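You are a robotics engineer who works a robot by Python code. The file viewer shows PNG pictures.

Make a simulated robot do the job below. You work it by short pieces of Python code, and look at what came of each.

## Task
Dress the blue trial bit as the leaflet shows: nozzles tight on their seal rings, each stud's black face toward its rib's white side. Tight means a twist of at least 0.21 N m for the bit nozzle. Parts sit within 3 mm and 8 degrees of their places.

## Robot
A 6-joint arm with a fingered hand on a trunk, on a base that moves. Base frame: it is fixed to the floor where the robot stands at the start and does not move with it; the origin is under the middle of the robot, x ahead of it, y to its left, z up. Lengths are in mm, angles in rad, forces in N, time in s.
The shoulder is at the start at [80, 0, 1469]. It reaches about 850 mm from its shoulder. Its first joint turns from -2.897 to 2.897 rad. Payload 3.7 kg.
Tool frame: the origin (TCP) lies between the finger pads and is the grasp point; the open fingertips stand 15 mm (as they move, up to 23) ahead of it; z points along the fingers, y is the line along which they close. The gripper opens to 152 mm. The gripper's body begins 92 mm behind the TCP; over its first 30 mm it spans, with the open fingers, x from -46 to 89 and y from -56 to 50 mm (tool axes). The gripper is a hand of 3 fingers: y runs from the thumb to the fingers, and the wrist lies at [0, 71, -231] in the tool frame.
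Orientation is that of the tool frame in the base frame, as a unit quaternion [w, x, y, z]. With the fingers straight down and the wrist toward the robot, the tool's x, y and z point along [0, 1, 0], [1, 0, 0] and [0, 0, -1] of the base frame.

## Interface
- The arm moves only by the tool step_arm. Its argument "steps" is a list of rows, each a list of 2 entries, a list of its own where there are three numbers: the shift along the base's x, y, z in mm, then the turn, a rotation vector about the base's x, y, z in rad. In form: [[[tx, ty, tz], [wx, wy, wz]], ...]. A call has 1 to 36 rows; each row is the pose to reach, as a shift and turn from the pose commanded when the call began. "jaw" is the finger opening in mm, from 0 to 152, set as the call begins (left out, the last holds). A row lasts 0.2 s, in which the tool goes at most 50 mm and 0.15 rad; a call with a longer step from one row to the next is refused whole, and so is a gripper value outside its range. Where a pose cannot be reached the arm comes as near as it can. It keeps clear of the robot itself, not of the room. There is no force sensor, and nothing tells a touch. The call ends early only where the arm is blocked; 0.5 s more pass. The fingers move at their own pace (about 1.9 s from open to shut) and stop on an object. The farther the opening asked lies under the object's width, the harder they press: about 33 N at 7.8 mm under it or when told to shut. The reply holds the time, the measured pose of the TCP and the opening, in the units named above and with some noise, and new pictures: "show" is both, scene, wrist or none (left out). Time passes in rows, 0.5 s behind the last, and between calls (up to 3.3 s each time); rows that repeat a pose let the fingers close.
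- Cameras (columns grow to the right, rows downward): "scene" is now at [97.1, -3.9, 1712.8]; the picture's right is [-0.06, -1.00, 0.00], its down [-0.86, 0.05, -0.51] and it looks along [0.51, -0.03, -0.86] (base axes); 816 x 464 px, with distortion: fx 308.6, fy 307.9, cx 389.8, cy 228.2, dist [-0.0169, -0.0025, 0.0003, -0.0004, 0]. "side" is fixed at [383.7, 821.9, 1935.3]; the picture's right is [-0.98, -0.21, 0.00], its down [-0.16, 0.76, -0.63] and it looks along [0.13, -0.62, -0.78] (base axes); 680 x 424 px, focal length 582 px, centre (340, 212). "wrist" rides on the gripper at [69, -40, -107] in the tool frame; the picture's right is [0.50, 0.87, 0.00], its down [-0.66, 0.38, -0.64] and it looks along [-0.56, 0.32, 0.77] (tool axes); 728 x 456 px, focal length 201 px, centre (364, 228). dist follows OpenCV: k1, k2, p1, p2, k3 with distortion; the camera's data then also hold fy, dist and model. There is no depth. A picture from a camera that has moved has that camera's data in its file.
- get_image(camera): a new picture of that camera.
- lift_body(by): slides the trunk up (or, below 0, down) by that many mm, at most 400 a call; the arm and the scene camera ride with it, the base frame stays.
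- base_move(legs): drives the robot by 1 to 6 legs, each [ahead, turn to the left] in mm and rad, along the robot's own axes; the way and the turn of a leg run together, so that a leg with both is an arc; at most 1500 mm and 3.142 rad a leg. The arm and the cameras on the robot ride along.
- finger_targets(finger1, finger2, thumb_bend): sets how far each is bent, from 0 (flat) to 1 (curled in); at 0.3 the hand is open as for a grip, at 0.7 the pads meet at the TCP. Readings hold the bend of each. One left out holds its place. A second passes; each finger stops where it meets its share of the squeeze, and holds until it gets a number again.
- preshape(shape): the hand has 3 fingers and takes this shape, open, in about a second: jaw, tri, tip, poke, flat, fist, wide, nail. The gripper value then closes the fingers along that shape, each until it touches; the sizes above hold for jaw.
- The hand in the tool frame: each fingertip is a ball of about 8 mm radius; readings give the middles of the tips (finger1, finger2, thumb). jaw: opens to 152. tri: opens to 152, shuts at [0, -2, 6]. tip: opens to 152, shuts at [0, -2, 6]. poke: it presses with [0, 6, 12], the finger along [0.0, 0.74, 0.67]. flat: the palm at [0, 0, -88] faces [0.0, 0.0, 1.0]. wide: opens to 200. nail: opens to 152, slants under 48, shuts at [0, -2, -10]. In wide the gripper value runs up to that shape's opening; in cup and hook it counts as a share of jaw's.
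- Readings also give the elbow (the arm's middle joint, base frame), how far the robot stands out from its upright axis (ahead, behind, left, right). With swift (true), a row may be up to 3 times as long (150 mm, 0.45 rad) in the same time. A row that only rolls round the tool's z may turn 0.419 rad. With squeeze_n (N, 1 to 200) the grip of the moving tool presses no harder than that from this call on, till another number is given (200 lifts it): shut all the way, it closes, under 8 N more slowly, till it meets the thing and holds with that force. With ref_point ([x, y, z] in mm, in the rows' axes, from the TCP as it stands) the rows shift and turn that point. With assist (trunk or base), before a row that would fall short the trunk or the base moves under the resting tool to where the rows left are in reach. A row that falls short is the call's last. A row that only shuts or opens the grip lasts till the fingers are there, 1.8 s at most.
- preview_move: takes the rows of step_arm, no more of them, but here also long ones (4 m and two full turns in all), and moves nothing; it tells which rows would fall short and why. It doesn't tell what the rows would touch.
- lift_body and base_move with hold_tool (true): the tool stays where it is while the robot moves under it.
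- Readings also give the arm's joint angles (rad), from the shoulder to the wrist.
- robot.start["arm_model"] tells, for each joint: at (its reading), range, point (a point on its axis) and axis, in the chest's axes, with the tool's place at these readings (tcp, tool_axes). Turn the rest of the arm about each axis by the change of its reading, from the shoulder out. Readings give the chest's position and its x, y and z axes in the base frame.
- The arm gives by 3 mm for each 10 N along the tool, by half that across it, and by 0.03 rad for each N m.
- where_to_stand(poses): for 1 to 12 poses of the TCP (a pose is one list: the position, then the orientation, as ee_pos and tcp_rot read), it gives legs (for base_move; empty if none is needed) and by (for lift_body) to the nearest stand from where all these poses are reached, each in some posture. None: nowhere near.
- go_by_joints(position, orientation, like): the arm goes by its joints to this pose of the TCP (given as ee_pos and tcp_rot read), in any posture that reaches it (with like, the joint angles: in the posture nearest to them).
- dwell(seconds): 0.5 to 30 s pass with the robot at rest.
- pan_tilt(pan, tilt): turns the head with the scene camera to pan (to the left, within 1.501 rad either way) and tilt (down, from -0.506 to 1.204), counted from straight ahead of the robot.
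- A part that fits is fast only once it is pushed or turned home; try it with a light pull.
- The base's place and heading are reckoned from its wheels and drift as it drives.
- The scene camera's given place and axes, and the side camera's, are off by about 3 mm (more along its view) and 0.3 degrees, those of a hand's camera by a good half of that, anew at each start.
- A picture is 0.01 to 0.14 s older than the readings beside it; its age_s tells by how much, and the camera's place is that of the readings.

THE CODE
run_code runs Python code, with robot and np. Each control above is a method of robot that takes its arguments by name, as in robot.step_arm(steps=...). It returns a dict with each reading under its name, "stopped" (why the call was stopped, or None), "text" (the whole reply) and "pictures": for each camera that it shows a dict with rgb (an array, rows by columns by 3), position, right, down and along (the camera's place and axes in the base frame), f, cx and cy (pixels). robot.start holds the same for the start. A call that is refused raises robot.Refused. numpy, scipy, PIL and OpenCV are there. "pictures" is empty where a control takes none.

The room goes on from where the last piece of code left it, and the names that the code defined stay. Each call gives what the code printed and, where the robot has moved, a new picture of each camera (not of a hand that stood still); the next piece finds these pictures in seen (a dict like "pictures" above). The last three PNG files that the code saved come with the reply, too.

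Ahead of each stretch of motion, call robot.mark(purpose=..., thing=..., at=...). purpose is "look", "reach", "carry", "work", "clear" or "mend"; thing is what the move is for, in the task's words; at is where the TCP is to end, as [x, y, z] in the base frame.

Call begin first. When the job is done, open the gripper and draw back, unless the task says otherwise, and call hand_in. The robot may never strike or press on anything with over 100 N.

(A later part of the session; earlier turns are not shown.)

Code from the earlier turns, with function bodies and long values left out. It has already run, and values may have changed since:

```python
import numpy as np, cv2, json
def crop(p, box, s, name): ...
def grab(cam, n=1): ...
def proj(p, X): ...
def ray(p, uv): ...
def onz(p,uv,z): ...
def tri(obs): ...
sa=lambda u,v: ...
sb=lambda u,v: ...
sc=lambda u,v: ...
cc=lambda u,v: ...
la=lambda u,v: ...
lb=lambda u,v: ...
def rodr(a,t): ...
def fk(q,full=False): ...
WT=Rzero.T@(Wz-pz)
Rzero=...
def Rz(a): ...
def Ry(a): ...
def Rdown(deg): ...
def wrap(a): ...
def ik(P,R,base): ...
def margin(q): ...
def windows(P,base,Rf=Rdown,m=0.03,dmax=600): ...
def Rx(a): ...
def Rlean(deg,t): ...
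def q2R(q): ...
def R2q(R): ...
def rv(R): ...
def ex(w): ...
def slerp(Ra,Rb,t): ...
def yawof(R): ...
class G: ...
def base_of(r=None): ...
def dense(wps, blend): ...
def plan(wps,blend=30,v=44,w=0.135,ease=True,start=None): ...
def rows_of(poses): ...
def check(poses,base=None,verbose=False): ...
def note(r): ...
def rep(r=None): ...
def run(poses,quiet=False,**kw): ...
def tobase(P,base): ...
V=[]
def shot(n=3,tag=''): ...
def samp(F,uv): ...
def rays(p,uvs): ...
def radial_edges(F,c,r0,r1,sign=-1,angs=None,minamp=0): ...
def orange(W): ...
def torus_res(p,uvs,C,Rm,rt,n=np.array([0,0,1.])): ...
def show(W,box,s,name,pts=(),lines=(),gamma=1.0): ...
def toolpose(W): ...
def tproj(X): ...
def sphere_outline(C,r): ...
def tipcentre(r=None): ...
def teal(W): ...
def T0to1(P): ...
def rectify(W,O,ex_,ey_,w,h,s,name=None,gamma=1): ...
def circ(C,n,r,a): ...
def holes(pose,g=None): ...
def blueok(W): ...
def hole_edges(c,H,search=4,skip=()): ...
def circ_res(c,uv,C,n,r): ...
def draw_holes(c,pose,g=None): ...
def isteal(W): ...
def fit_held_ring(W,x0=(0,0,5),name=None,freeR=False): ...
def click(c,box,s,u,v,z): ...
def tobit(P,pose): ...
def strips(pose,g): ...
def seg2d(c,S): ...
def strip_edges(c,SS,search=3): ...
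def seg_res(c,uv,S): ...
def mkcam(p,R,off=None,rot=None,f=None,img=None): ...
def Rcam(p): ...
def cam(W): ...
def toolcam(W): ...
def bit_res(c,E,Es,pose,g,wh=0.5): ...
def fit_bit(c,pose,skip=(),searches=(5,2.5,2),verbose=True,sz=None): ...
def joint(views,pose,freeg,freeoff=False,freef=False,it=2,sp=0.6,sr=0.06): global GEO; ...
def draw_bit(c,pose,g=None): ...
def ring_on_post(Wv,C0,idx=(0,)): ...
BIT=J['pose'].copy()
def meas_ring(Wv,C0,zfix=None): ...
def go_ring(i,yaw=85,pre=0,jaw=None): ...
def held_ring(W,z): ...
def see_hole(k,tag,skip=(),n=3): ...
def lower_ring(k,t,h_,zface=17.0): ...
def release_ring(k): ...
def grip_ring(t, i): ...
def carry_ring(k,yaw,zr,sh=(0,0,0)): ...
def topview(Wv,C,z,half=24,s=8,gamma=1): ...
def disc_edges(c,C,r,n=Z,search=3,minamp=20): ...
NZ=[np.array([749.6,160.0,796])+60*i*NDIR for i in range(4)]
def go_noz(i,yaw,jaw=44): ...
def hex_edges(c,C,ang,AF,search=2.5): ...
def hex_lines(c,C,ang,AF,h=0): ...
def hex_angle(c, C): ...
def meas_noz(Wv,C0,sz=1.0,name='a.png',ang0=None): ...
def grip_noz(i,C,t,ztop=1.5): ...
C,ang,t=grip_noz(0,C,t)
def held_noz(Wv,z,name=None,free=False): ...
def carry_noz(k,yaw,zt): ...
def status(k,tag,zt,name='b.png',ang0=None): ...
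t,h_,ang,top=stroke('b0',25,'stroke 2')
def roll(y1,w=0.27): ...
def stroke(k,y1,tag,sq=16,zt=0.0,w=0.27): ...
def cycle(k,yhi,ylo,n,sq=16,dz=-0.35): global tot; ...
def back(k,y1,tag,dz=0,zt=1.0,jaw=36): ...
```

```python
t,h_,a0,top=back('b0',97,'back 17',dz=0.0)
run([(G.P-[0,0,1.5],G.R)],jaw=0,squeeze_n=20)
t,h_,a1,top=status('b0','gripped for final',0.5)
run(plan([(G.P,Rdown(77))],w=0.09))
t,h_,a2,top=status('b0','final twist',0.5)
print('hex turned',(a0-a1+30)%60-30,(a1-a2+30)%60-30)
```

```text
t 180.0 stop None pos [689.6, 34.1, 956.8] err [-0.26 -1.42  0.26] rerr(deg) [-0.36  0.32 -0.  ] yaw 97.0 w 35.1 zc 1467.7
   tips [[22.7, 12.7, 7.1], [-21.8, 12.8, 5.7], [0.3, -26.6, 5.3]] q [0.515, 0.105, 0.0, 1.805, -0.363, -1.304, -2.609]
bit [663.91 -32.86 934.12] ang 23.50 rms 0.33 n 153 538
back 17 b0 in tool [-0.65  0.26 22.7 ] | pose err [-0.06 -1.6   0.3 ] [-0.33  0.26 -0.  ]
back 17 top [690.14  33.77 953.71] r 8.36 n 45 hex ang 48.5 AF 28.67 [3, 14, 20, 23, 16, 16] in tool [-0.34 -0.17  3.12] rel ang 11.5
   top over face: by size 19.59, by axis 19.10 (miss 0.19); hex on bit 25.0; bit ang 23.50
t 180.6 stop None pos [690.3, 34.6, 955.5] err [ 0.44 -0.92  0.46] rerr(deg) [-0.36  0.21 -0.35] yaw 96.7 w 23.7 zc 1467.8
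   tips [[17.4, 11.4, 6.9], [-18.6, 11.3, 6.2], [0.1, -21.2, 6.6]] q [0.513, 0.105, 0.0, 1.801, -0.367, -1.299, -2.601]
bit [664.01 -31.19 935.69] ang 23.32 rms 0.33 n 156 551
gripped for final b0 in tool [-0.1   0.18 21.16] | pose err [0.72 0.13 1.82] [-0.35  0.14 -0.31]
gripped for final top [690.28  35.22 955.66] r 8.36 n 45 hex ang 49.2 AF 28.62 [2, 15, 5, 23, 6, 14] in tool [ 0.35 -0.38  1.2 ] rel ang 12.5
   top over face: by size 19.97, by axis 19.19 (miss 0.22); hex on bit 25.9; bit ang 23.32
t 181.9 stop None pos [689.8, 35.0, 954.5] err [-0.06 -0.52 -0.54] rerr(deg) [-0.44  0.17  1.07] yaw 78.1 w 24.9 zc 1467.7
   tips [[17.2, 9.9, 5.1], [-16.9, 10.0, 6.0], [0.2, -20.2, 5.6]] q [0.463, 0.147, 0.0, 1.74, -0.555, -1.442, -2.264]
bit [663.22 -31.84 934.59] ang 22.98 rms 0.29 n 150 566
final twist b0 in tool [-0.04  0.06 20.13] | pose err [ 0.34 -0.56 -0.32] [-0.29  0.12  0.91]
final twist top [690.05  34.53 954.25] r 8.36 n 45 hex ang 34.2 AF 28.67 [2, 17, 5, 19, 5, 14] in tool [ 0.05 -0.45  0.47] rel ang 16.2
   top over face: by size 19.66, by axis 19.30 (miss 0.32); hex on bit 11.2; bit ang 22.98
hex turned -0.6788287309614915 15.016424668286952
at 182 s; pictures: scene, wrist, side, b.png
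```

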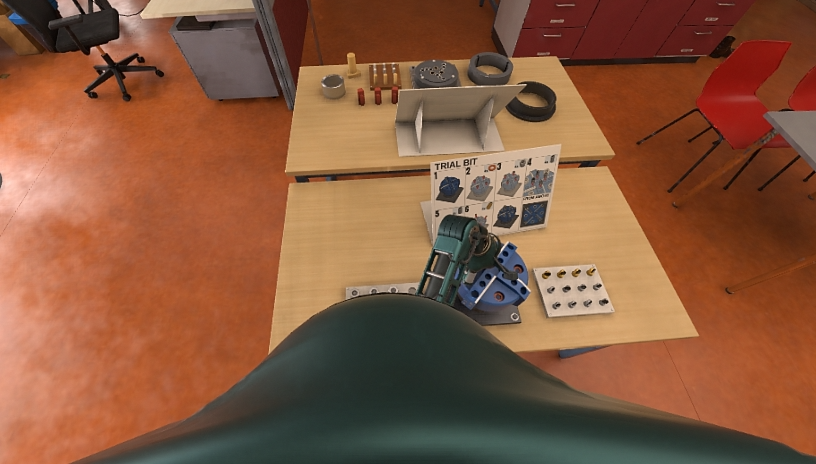

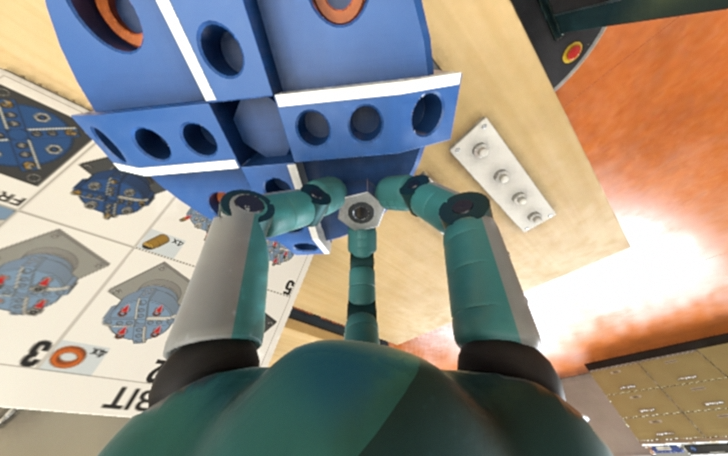

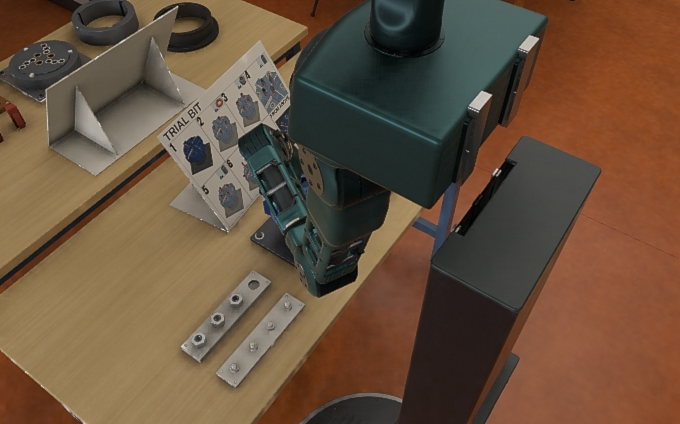

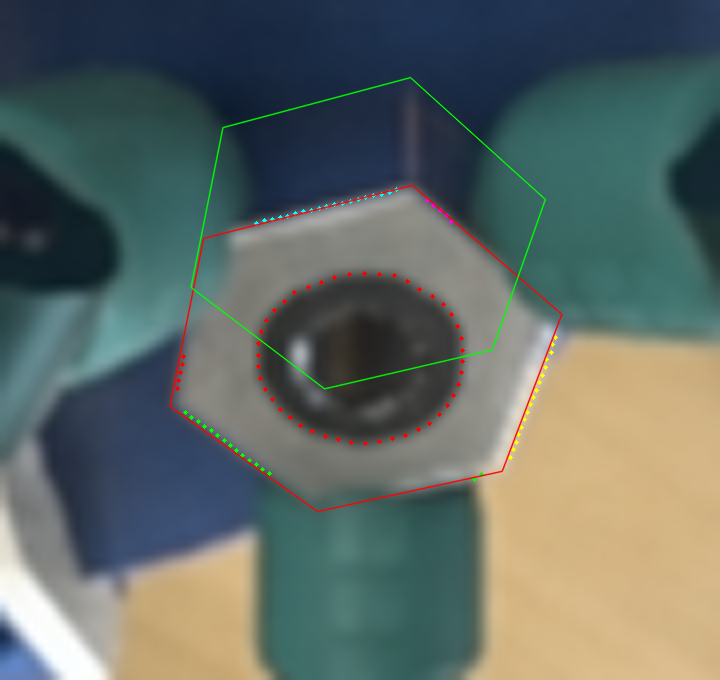

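```python
robot.mark(purpose='clear', thing='bit nozzle', at=(G.P+[0,0,3]).round().tolist())
run([(G.P+[0,0,1.0],Rdown(78))],jaw=36)
t,h_,a3,top=status('b0','released',1.5,name='c.png')
W=go_noz(1,103.8,jaw=42)
C,ang,t=meas_noz(W,NZ[1],sz=0.3)
if np.hypot(t[0],t[1])<4 and abs((ang-103.8+30)%60-30)<6: C,ang,t=grip_noz(1,C,t)
```

```text
t 182.5 stop None pos [690.1, 34.2, 955.6] err [ 0.24 -1.32 -0.44] rerr(deg) [-0.33  0.15  0.41] yaw 78.4 w 27.7 zc 1467.7
   tips [[18.7, 11.1, 6.8], [-18.5, 11.5, 7.0], [0.0, -22.6, 6.2]] q [0.464, 0.147, 0.0, 1.745, -0.55, -1.442, -2.272]
bit [663.69 -30.86 933.43] ang 23.45 rms 0.30 n 160 561
released b0 in tool [-0.08  0.14 21.14] | pose err [ 0.27  0.6  -1.46] [-0.37  0.28  0.08]
released top [689.94  35.78 952.94] r 8.36 n 45 hex ang 34.7 AF 28.51 [5, 17, 13, 23, 14, 15] in tool [ 0.11 -0.36  1.64] rel ang 16.6
   top over face: by size 19.51, by axis 19.11 (miss 0.26); hex on bit 11.2; bit ang 23.45
10 -47.95104598720131
Traceback (most recent call last):
  File "code52", line 5, in <module>
    W=go_noz(1,103.8,jaw=42)
  File "code38", line 8, in go_noz
    m=check(ps); print(len(ps),m); assert m>0.03
                                          ^^^^^^
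AssertionError
at 183 s; pictures: scene, wrist, side, c.png
```

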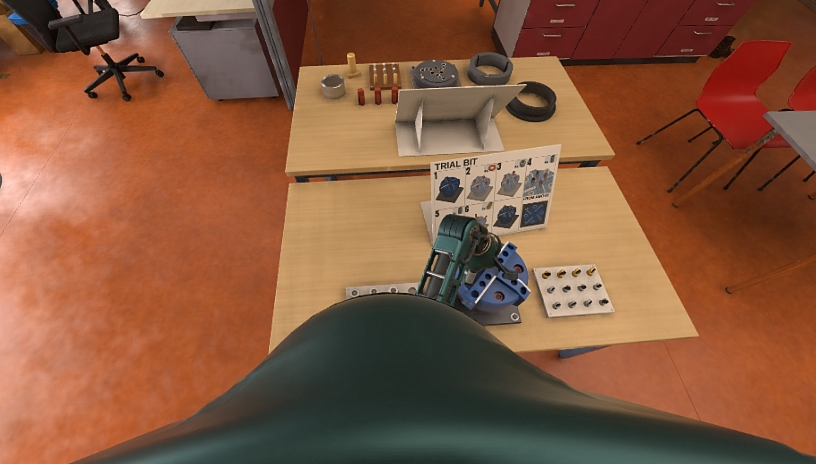

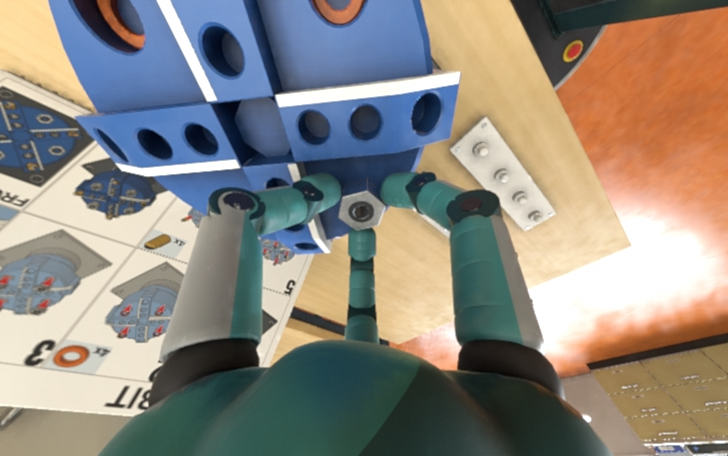

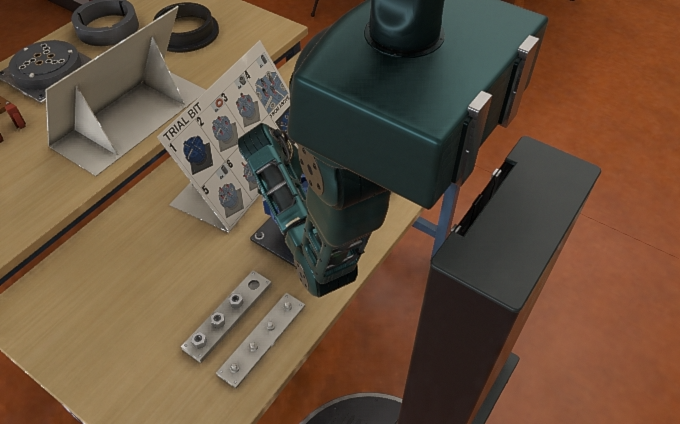

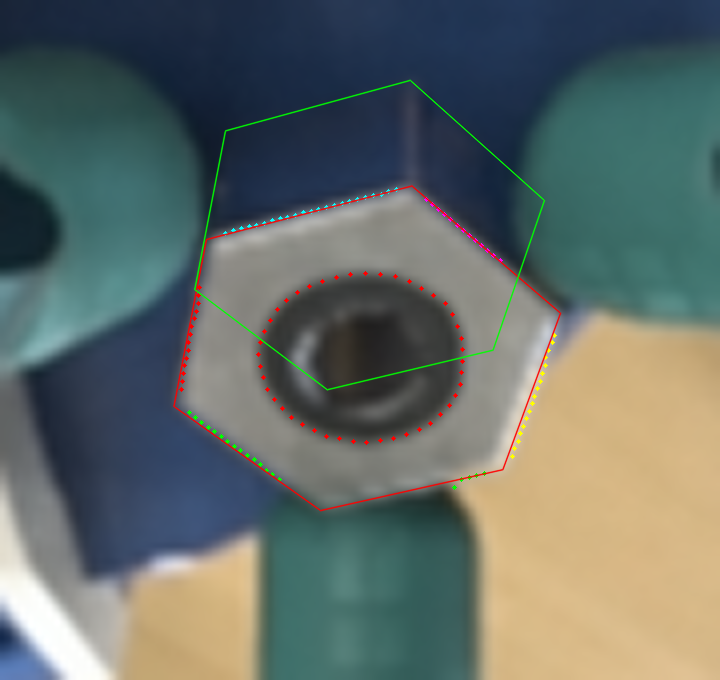

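```python
def ik(P,R,base,_L1=float(np.hypot(35.08,341.3)),_L2=float(np.hypot(35.08,261.7)),_a1=float(np.arctan2(35.08,341.3)),_a2=float(np.arctan2(-35.08,261.7)),_WT=WT.copy(),_R0=Rzero.copy()):
    bx,by,h,zc=base
    Rb=Rz(h); W=Rb.T@(np.array(P)+R@_WT-np.array([bx,by,zc]))-np.array([80,0,0]); Rl=Rb.T@R
    az=np.arctan2(W[1],W[0]); hh=np.hypot(W[0],W[1]); d=np.hypot(hh,W[2])
    if d>_L1+_L2-0.3: return None
    al=np.arccos(np.clip((_L1**2+d*d-_L2**2)/(2*_L1*d),-1,1)); ga=np.arccos(np.clip((_L1**2+_L2**2-d*d)/(2*_L1*_L2),-1,1))
    th=np.arctan2(hh,-W[2]); up=th-al; fo=up+np.pi-ga
    q2=up-_a1; q4=fo-_a2-q2
    R4=Rz(az)@Ry(-(q2+q4)); M=R4.T@Rl@_R0.T
    b=np.arccos(np.clip(M[2,2],-1,1)); a=np.arctan2(M[1,2],M[0,2]); c=np.arctan2(M[2,1],-M[2,0])
    return np.array([-az,q2,0,q4,-a,-b,-c])
print(ik(G.P,G.R,base_of()),G.last['joint angles'])
W=go_noz(1,103.8,jaw=42)
C,ang,t=meas_noz(W,NZ[1],sz=0.3)
if np.hypot(t[0],t[1])<4 and abs((ang-103.8+30)%60-30)<6: C,ang,t=grip_noz(1,C,t)
```

```text
[ 0.47  0.15  0.    1.75 -0.54 -1.45 -2.28] [0.464, 0.147, 0.0, 1.745, -0.55, -1.442, -2.272]
10 0.381274788348243
t 185.3 stop None pos [773.2, 214.7, 829.8] err [ 1.37 -1.03  0.3 ] rerr(deg) [-0.24  0.09 -0.25] yaw 103.6 w 42.2 zc 1467.7
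   tips [[26.6, 15.8, 5.7], [-25.4, 13.8, 6.3], [-0.4, -29.2, 6.0]] q [-0.11, -0.003, 0.0, 1.447, -0.667, -1.15, -1.897]
over nozzle 1 top [772.6  214.15 796.04] r 8.38 n 45 hex ang 43.6 AF 28.74 [16, 16, 16, 19, 12, 0] in tool [-0.77 -0.49 33.29] rel ang -0.0
t 186.5 stop None pos [772.0, 214.2, 800.3] err [-0.61 -1.11  1.86] rerr(deg) [-0.24  0.09 -0.25] yaw 103.6 w 41.0 zc 1467.7
   tips [[24.4, 14.4, 6.1], [-25.4, 13.8, 6.3], [-0.5, -28.0, 5.5]] q [-0.108, 0.026, 0.0, 1.292, -0.707, -1.052, -1.808]
around nozzle 1 top [771.55 215.05 795.96] r 8.33 n 45 hex ang 41.3 AF 28.12 [3, 18, 19, 23, 10, 9] in tool [-0.67 -0.92  1.66] rel ang -2.3
t 187.8 stop None pos [772.0, 214.3, 800.0] err [-0.61 -1.01  1.56] rerr(deg) [-0.36  0.07 -0.25] yaw 103.6 w 24.2 zc 1467.7
   tips [[16.4, 8.5, 5.8], [-17.8, 10.6, 6.7], [1.1, -20.1, 5.1]] q [-0.108, 0.026, 0.0, 1.292, -0.707, -1.051, -1.806]
(array([-1.31, -0.42,  5.87]), np.float64(19.830067452765505))
grip nozzle 1 top [771.07 214.92 795.9 ] r 8.34 n 45 hex ang 41.9 AF 28.64 [0, 17, 0, 24, 0, 0] in tool [-0.25 -1.03  1.41] rel ang -1.7
at 188 s; pictures: scene, wrist, side, a.png, b.png
```

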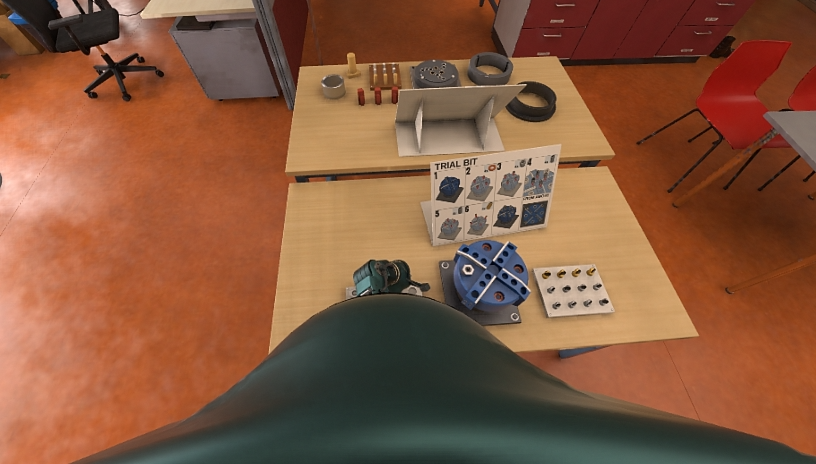

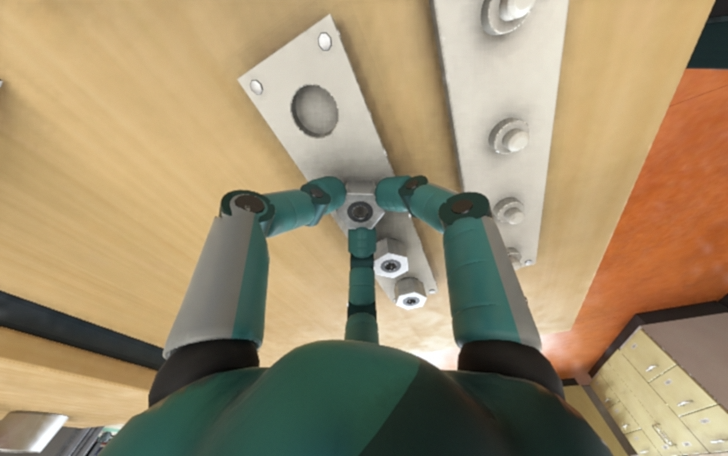

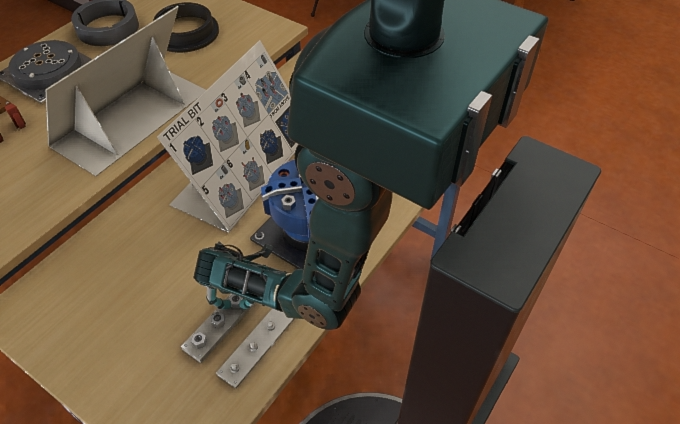

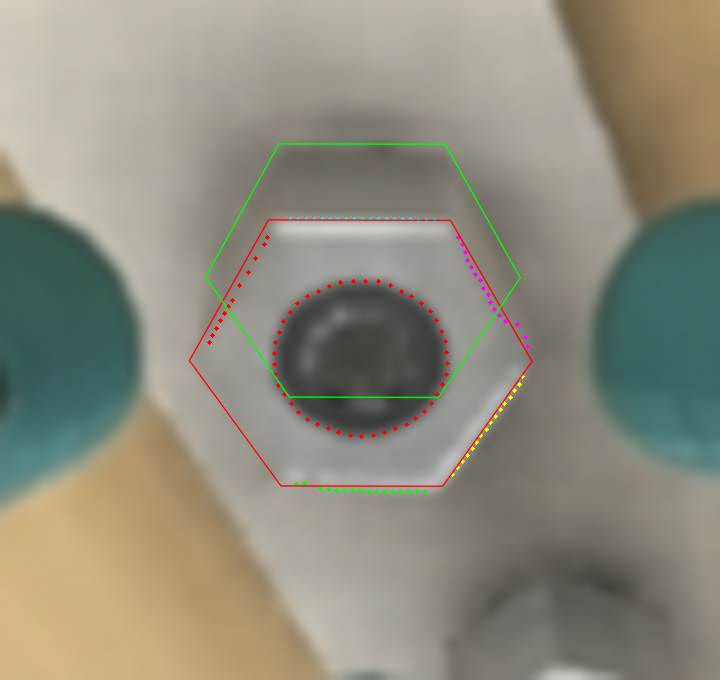

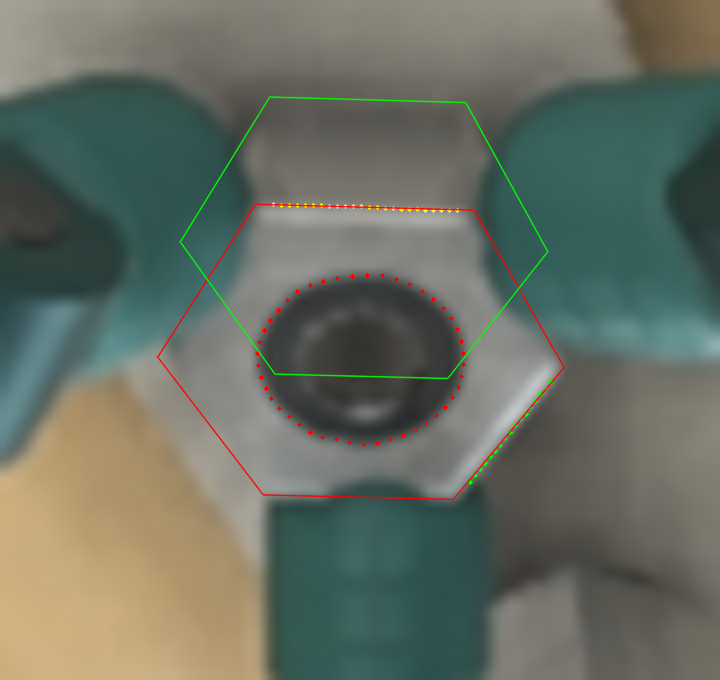

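```python
def set_noz(k,t,h_):
    p,R=toolpose(V[-1]); d=R@np.array([t[0]-h_[0],t[1]-h_[1],t[2]-(h_[2]+25.3-2.6)]); dl=d.copy(); dl[2]=-5
    run(plan([(G.P+dl,G.R,6),(G.P+d,G.R,4)],blend=0))
    return status(k,'nozzle in '+k,h_[2])
t,h_=carry_noz('b3',109,1.4)
if np.linalg.norm(t[:2]-h_[:2])<3.5: t,h_,ang,top=set_noz('b3',t,h_)
```

```text
15 0.09779614794293012
t 191.3 stop None pos [730.1, -59.7, 974.9] err [ 0.13 -1.01 -0.04] rerr(deg) [-0.24  0.08 -0.24] yaw 108.8 w 24.7 zc 1467.7
   tips [[15.4, 8.9, 5.5], [-17.5, 10.1, 6.5], [1.1, -20.1, 5.1]] q [0.609, 0.386, 0.0, 1.468, -0.176, -1.171, -2.885]
bit [663.08 -32.05 933.53] ang 23.34 rms 0.31 n 195 522
nozzle over b3 b3 in tool [-0.53 -0.38 40.89] | pose err [-0.47  0.48 -0.52] [-0.31  0.17 -0.22]
nozzle over b3 top [730.48 -58.87 973.02] r 8.30 n 45 hex ang 46.8 AF 28.90 [0, 14, 0, 24, 0, 15] in tool [-0.73 -0.93  1.4 ] rel ang -2.0
t 192.8 stop None pos [730.3, -59.0, 961.4] err [ 0.75 -0.68  3.25] rerr(deg) [-0.56 -0.09 -0.24] yaw 108.8 w 24.7 zc 1469.1
   tips [[16.0, 9.5, 5.0], [-17.5, 10.1, 6.5], [1.1, -20.1, 5.1]] q [0.609, 0.38, 0.0, 1.421, -0.182, -1.117, -2.875]
bit [662.89 -30.86 932.94] ang 23.42 rms 0.33 n 182 559
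nozzle in b3 b3 in tool [-1.26 -0.33 27.38] | pose err [-1.01  1.23  2.16] [-0.75  0.01 -0.17]
nozzle in b3 top [729.53 -57.46 958.79] r 8.36 n 45 hex ang 48.2 AF 29.15 [0, 15, 0, 24, 0, 13] in tool [-0.82 -0.65  1.53] rel ang -0.7
   top over face: by size 25.85, by axis 25.44 (miss 0.15); hex on bit 24.8; bit ang 23.42
at 193 s; pictures: scene, wrist, side, a.png, b.png
```

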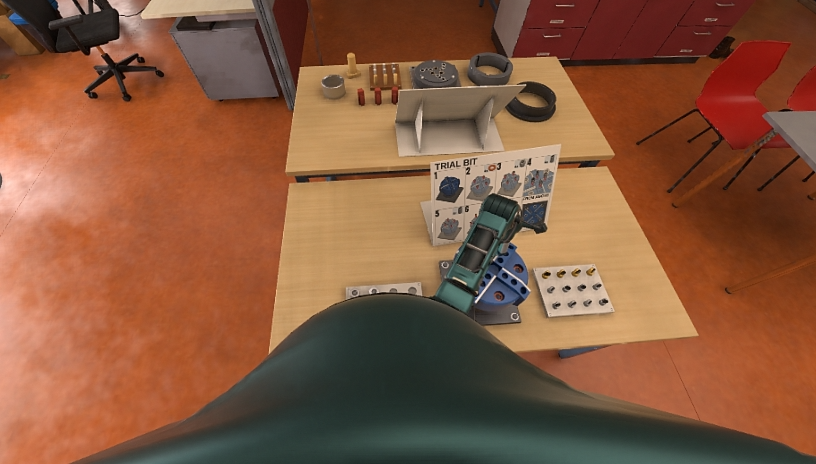

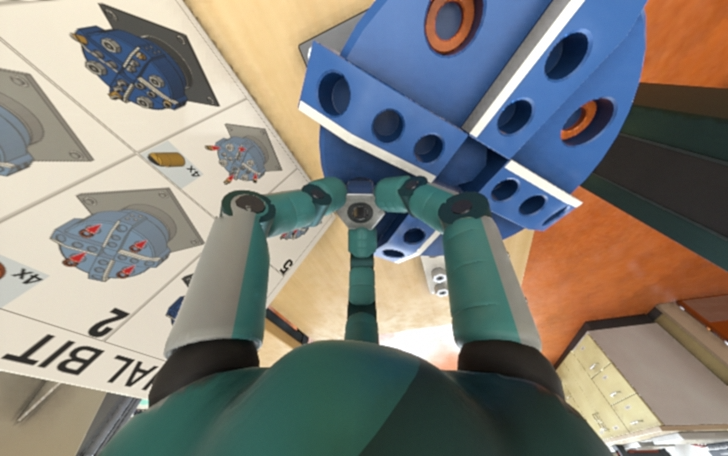

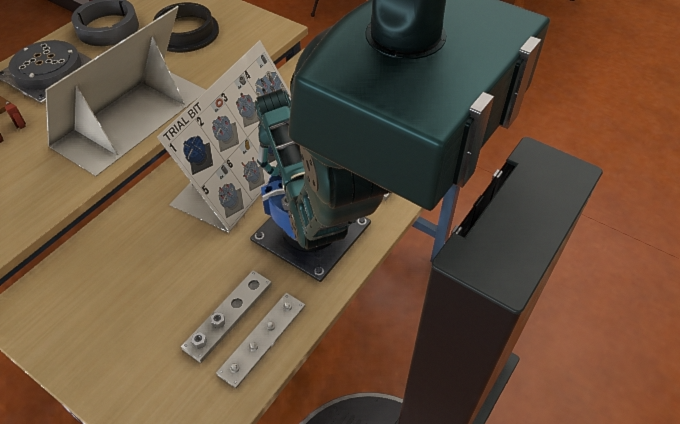

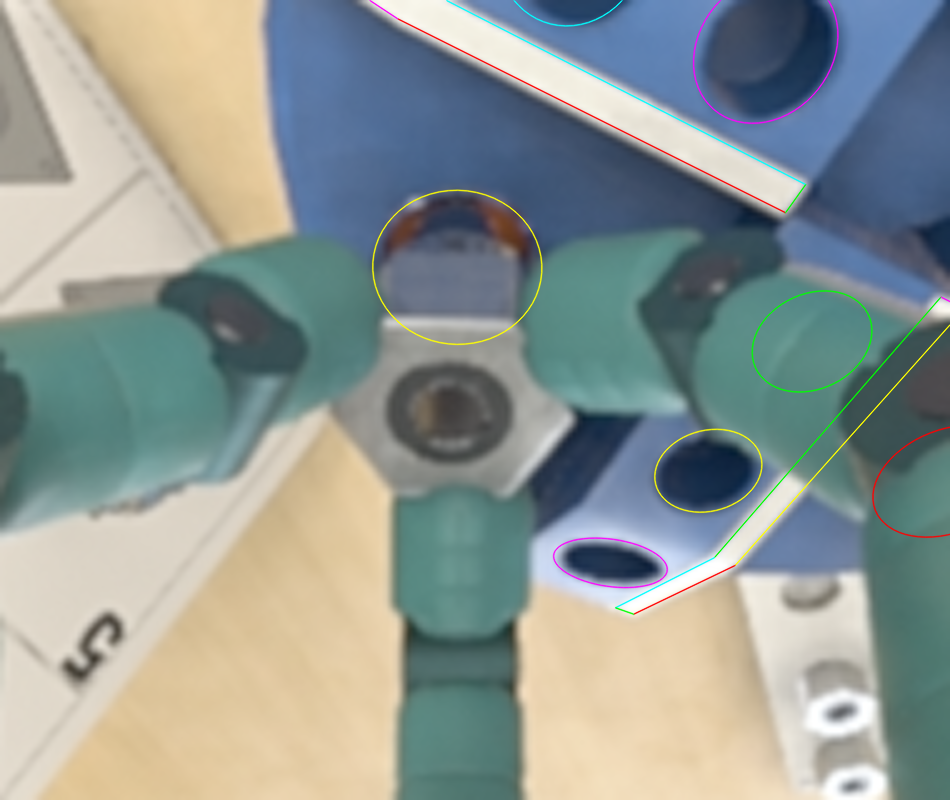

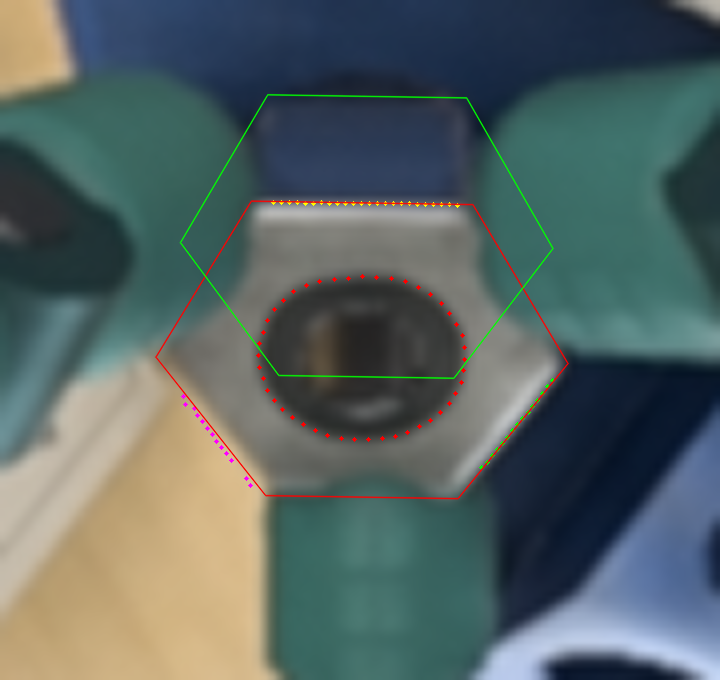

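```python
import io, contextlib
def from_reply(r,tag):
    Wv=dict(r['pictures']['wrist']); Wv['f32']=Wv['rgb'].astype(np.float32); Wv['tag']=tag; Wv['rd']=dict(G.log[-1]); Wv['cmd']=(G.P.copy(),G.R.copy()); V.append(Wv); return Wv
def qstatus(k,Wv,zt=0.5):
    with contextlib.redirect_stdout(io.StringIO()):
        c=cam(Wv); po,E,Es=fit_bit(c,BIT,skip=('b0','b1','b2','b3'),searches=(4,2)); p,R=toolpose(Wv)
        C,ang,h_=meas_noz(Wv,p+R@np.array([0,0,zt]),sz=0.02,name=None)
    B=holes(po)[k][0]; d=C-c['position']; s_=((B-c['position'])[:2]@d[:2])/(d[:2]@d[:2]); X=c['position']+s_*d
    return dict(t=R.T@(B-p),hexb=(ang-np.degrees(po[3]))%60,ang=ang,top=X[2]-B[2],yaw=yawof(R),ye=np.degrees(rv(R@G.R.T))[2],bit=np.degrees(po[3]),miss=np.linalg.norm((X-B)[:2]))
def win(P,ymid=60):
    b=base_of(); ok=lambda f:(lambda q:margin(q)>0.03 and np.linalg.norm(P+Rdown(f)@WT-np.array([b[0]+80*np.cos(b[2]),b[1]+80*np.sin(b[2]),b[3]]))<599)(ik(P,Rdown(f),b))
    hi=lo=ymid
    while ok(hi+1): hi+=1
    while ok(lo-1): lo-=1
    return lo,hi
def s_turn(y1,sq=16,w=0.3):
    ps=[(G.P,G.R)]+plan([(G.P,Rdown(y1))],w=w); assert check(ps)>0.015
    return run(ps,jaw=0,squeeze_n=sq,show='wrist',quiet=True)
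def s_back(y1,z=None,jaw=36):
    P=G.P.copy()
    if z is not None: P[2]=z
    y0=yawof(G.R); Rm=Rdown(y0+7.5)
    ps=[(G.P,G.R),(P,Rm)]+plan([(P,Rdown(y1))],w=0.34,start=(P,Rm)); assert check(ps)>0.015
    return run(ps,jaw=jaw,show='wrist',quiet=True)
SN={}
def zcmd(top): return BIT[2]+max(top+0.9,22.3)+0.3
def run_in(k,upto=1385,maxn=6):
    S=SN[k]
    for n in range(maxn):
        if S['tot']>upto-25: break
        P=G.P.copy(); P[2]=zcmd(25.2-S['tot']/240); lo,hi=win(P)
        r=s_back(hi,P[2]); a=qstatus(k,from_reply(r,k+' back'))
        S['tot']+=(S['hexb']-a['hexb']+30)%60-30
        y1=max(lo,hi-(upto-S['tot']))
        r=s_turn(y1); b=qstatus(k,from_reply(r,k+' stroke')); hand=a['yaw']-b['yaw']; lag=(hand-(a['hexb']-b['hexb'])+25)%60-25
        S['tot']+=hand-lag; S['hexb']=b['hexb']
        print('t %.0f %s %d..%d back: top %.2f t %s | hand %.1f lag %.1f total %.0f top %.2f ye %.2f bit %.2f t %s w %.1f'%(r['clock'],k,hi,y1,a['top'],a['t'].round(1),hand,lag,S['tot'],b['top'],b['ye'],b['bit'],b['t'].round(1),r['grip_width']))
        if r['stopped'] or b['ye']>0.45 or abs(lag)>16 or b['miss']>1: print('STOP'); return False
    return True
def first_stroke(k):
    robot.mark(purpose='work', thing='bit nozzle', at=G.P.round().tolist())
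    a=qstatus(k,V[-1]); B=holes(BIT)[k][0]; P=np.array([B[0]+0.3,B[1]+0.8,G.P[2]+0.5]); lo,hi=win(P)
    ps=plan([(P,Rdown(lo))],w=0.145); assert check(ps)>0.015
    r=run(ps,show='wrist'); b=qstatus(k,from_reply(r,k+' first')); hand=a['yaw']-b['yaw']; lag=(hand-(a['hexb']-b['hexb'])+25)%60-25
    SN[k]=dict(tot=hand-lag,hexb=b['hexb']); print(a,b,SN[k],sep='\n')
first_stroke('b3')
ok=run_in('b3',maxn=3)
```

```text
t 196.1 stop None pos [731.7, -58.7, 961.2] err [ 1.43 -0.81  2.55] rerr(deg) [ 0.08  0.08 -0.  ] yaw 3.0 w 25.2 zc 1469.0
   tips [[16.0, 9.5, 5.0], [-17.5, 10.1, 6.5], [-0.2, -19.7, 5.4]] q [0.525, 0.834, 0.0, 0.583, -0.578, -1.822, -0.995]
{'t': array([-1.26, -0.34, 27.36]), 'hexb': np.float64(24.862431178948214), 'ang': np.float64(48.27681510083645), 'top': np.float64(25.428668676046073), 'yaw': np.float64(108.83286211109447), 'ye': np.float64(-0.16868513314361228), 'bit': np.float64(23.414383921888238), 'miss': np.float64(0.1600836894594665)}
{'t': array([-1.1 , -0.01, 26.5 ]), 'hexb': np.float64(41.229725364299185), 'ang': np.float64(4.729845163273283), 'top': np.float64(24.53722514243657), 'yaw': np.float64(3.1163026318115357), 'ye': np.float64(0.11627595483829341), 'bit': np.float64(23.5001197989741), 'miss': np.float64(0.15452736633654854)}
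{'tot': np.float64(103.63270581464901), 'hexb': np.float64(41.229725364299185)}
t 203 b3 113..2 back: top 24.97 t [-0.1 -0.7 25.1] | hand 111.2 lag -1.1 total 218 top 24.15 ye -0.30 bit 23.26 t [-0.2 -0.1 24. ] w 26.4
t 209 b3 113..-1 back: top 24.52 t [ 0.1 -0.6 24.5] | hand 114.4 lag -2.9 total 336 top 23.70 ye -0.38 bit 23.31 t [-0.2  0.8 23.1] w 24.7
t 215 b3 113..0 back: top 24.17 t [-0.   0.1 24.8] | hand 113.0 lag -4.3 total 453 top 23.14 ye 0.16 bit 23.46 t [-0.4  0.3 23.3] w 28.2
at 215 s; pictures: scene, wrist, side
```

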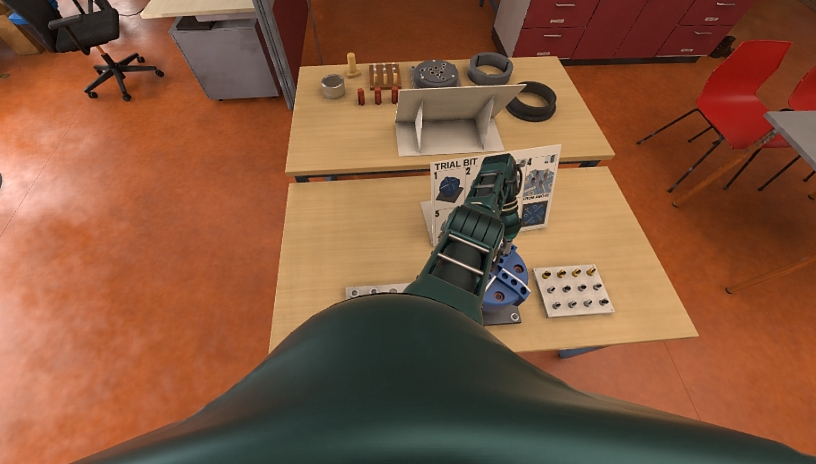

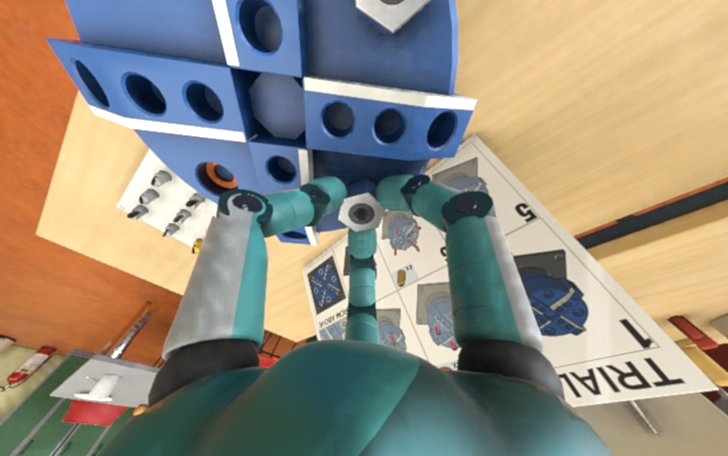

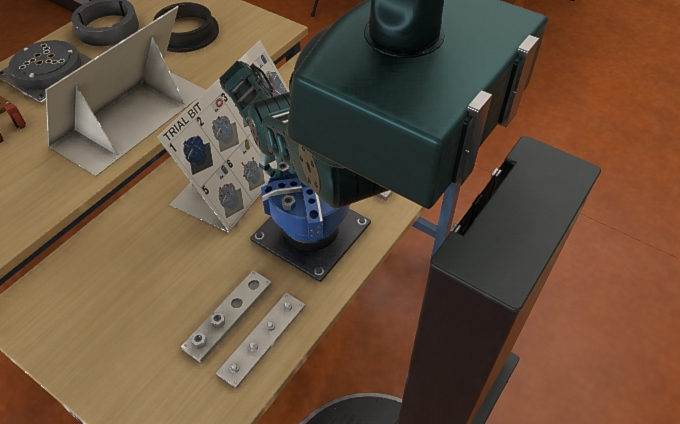

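```python
ok=run_in('b3',maxn=10)
```

```text
t 221 b3 113..2 back: top 23.56 t [ 0.3 -0.1 24.2] | hand 110.9 lag -6.6 total 570 top 22.72 ye -0.09 bit 23.42 t [-0.   0.5 22.9] w 28.5
t 228 b3 113..2 back: top 23.07 t [ 0.5  0.3 22.6] | hand 110.7 lag -9.0 total 688 top 22.23 ye 0.14 bit 23.35 t [ 0.1  0.  21.7] w 30.4
t 234 b3 113..1 back: top 22.55 t [-0.5 -0.8 23.1] | hand 111.9 lag -6.8 total 807 top 21.70 ye -0.02 bit 23.42 t [-0.5  0.3 21.9] w 27.7
t 241 b3 113..3 back: top 22.08 t [-0.1 -0.1 22.4] | hand 110.1 lag -5.4 total 923 top 21.07 ye 0.08 bit 23.44 t [-0.6  0.9 20.9] w 27.8
t 247 b3 113..3 back: top 21.60 t [-0.2 -0.3 22.4] | hand 110.2 lag 12.0 total 1021 top 20.78 ye -0.24 bit 23.36 t [-0.2  0.2 21. ] w 28.2
t 253 b3 113..2 back: top 21.18 t [ 0.4 -0.7 22.4] | hand 111.1 lag 3.5 total 1128 top 20.38 ye -0.20 bit 23.34 t [ 0.  -0.2 21.4] w 22.3
t 259 b3 113..2 back: top 20.76 t [ 0.9 -0.1 21.8] | hand 111.0 lag 2.0 total 1238 top 19.93 ye -0.11 bit 23.44 t [-0.4  0.1 20.6] w 25.2
t 265 b3 113..3 back: top 20.34 t [ 0.1 -1.2 22.2] | hand 110.0 lag -3.4 total 1352 top 19.46 ye -0.09 bit 23.40 t [-0.1  0.1 20.8] w 25.8
t 270 b3 113..80 back: top 19.86 t [ 0.4 -0.8 22.1] | hand 33.2 lag -1.3 total 1387 top 19.52 ye -0.35 bit 23.36 t [-0.3 -0.6 20.9] w 29.1
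at 270 s; pictures: scene, wrist, side
```

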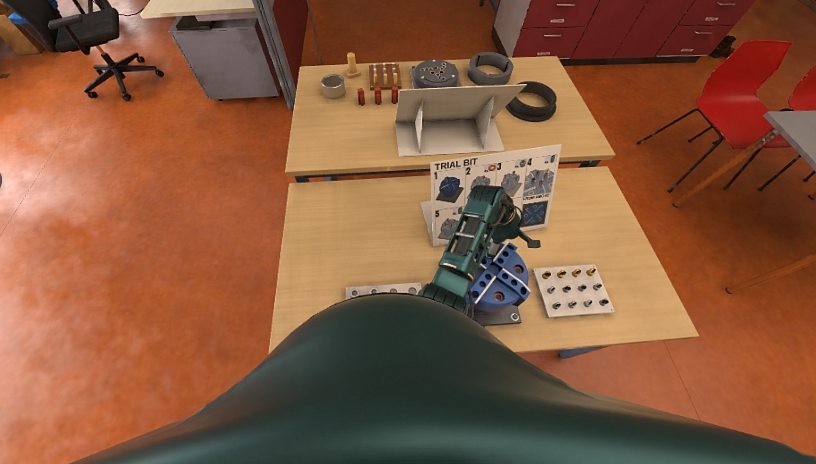

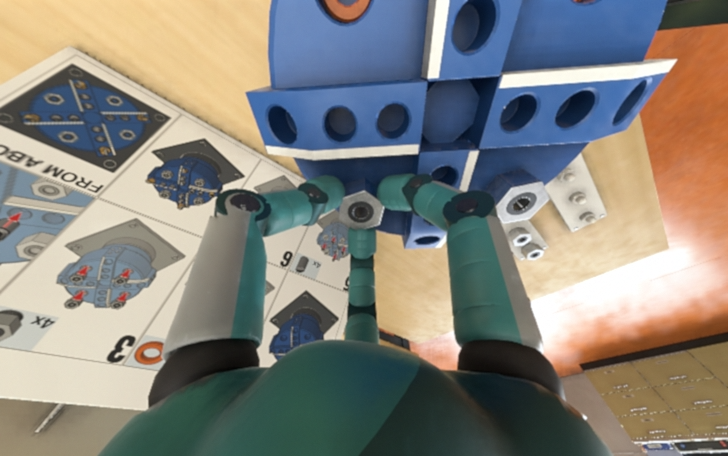

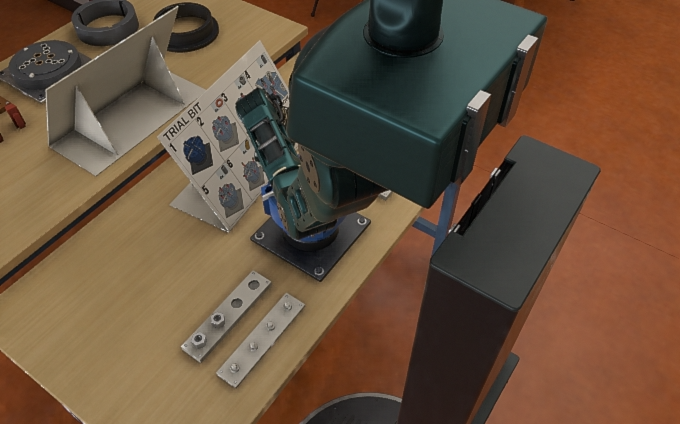

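```python
def tighten(k,deg,sq=20):
    S=SN[k]; y0=yawof(toolpose(V[-1])[1]); lo,hi=win(G.P); y1=max(lo,yawof(G.R)-deg)
    r=run(plan([(G.P,Rdown(y1))],w=0.13),jaw=0,squeeze_n=sq,show='wrist',quiet=True); b=qstatus(k,from_reply(r,k+' tighten'))
    hand=y0-b['yaw']; lag=(hand-(S['hexb']-b['hexb'])+15)%60-15; S['tot']+=hand-lag; S['hexb']=b['hexb']
    ye2=np.degrees(rv(q2R(r['tcp_rot'])@G.R.T))[2]
    print('%s to yaw %.0f: hand %.1f lag %.1f total %.0f top %.2f wind-up %.2f / %.2f bit %.2f rel %.1f w %.1f'%(k,y1,hand,lag,S['tot'],b['top'],b['ye'],ye2,b['bit'],(b['ang']-b['yaw']+30)%60-30,r['grip_width']))
    return (b['ye']+ye2)/2,y1<=lo
ye,end=tighten('b3',55)
while ye<0.8 and not end: ye,end=tighten('b3',14)
```

```text
b3 to yaw 25: hand 53.8 lag 0.6 total 1440 top 19.08 wind-up 0.86 / 0.94 bit 23.39 rel 22.2 w 28.3
at 272 s; pictures: scene, wrist, side
```

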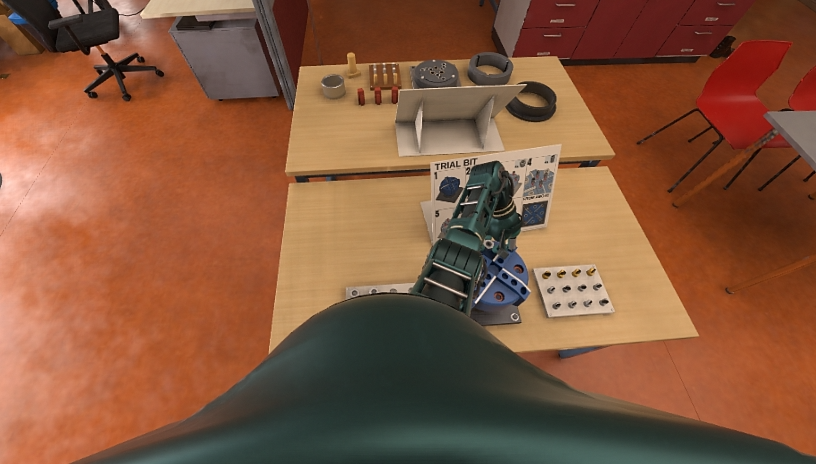

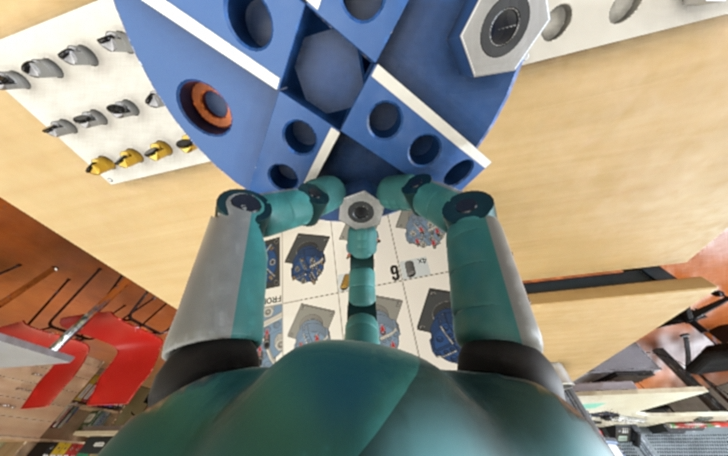

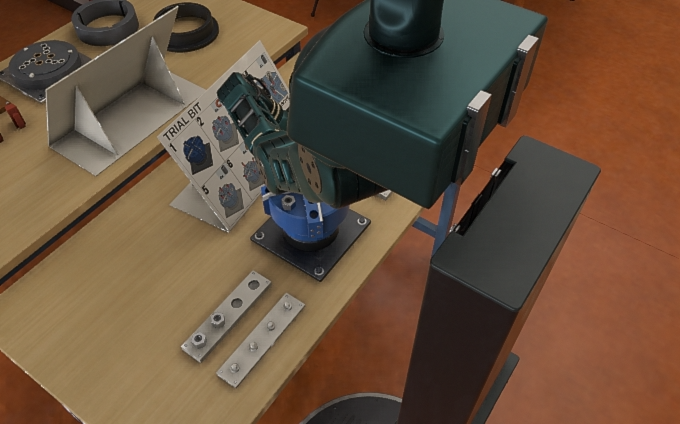

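```python
ye,end=tighten('b3',12)
def leave_noz(k):
    robot.mark(purpose='clear', thing='bit nozzle', at=G.P.round().tolist())
    r=run([(G.P,G.R)],jaw=36,show='wrist',quiet=True); b=qstatus(k,from_reply(r,k+' released')); print('released: hex on bit %.1f (held %.1f) top %.2f ye %.2f bit %.2f'%(b['hexb'],SN[k]['hexb'],b['top'],b['ye'],b['bit']))
if ye>0.75:
    leave_noz('b3')
    W=go_noz(2,87.2,jaw=38)
    C,ang,t=meas_noz(W,NZ[2],sz=0.3)
    if np.hypot(t[0],t[1])<4 and abs((ang-87.2+30)%60-30)<6: C,ang,t=grip_noz(2,C,t)
```

```text
b3 to yaw 13: hand 11.9 lag -0.6 total 1452 top 19.15 wind-up 0.99 / 1.01 bit 23.38 rel 21.6 w 28.4
released: hex on bit 14.5 (held 12.4) top 19.22 ye 0.07 bit 23.52
15 0.03323657415501602
t 277.9 stop None pos [793.1, 272.6, 830.7] err [-0.97  1.14  1.2 ] rerr(deg) [-0.34  0.24  0.05] yaw 87.3 w 37.0 zc 1468.1
   tips [[22.6, 12.8, 5.7], [-23.1, 12.8, 5.8], [0.3, -26.8, 6.2]] q [-0.325, 0.091, 0.0, 1.339, -0.71, -1.461, -1.491]
over nozzle 2 top [793.53 270.68 795.93] r 8.33 n 45 hex ang 23.4 AF 28.51 [2, 16, 13, 19, 0, 0] in tool [-1.84 -2.01 33.16] rel ang -3.8
t 279.1 stop None pos [797.0, 269.2, 799.0] err [ 1.35 -0.02  0.67] rerr(deg) [-0.34  0.24 -0.06] yaw 87.1 w 39.4 zc 1468.1
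   tips [[25.0, 13.9, 5.8], [-23.6, 13.6, 6.1], [0.0, -28.1, 5.2]] q [-0.316, 0.141, 0.0, 1.147, -0.726, -1.347, -1.401]
around nozzle 2 top [794.39 270.7  795.86] r 8.34 n 45 hex ang 24.3 AF 28.44 [6, 18, 19, 24, 9, 3] in tool [2.32 0.86 1.54] rel ang -2.9
t 280.9 stop None pos [797.3, 268.9, 798.5] err [ 1.65 -0.32  0.17] rerr(deg) [-0.34  0.35 -0.06] yaw 87.1 w 23.8 zc 1468.1
   tips [[18.4, 11.4, 5.7], [-17.6, 9.9, 5.4], [0.2, -18.6, 6.2]] q [-0.314, 0.143, 0.0, 1.141, -0.728, -1.346, -1.401]
(array([0.78, 1.57, 5.77]), np.float64(20.178096080593665))
grip nozzle 2 top [795.68 270.9  795.83] r 8.35 n 45 hex ang 25.3 AF 28.79 [0, 19, 1, 24, 0, 10] in tool [1.46 1.46 1.11] rel ang -1.8
at 281 s; pictures: scene, wrist, side, a.png, b.png
```

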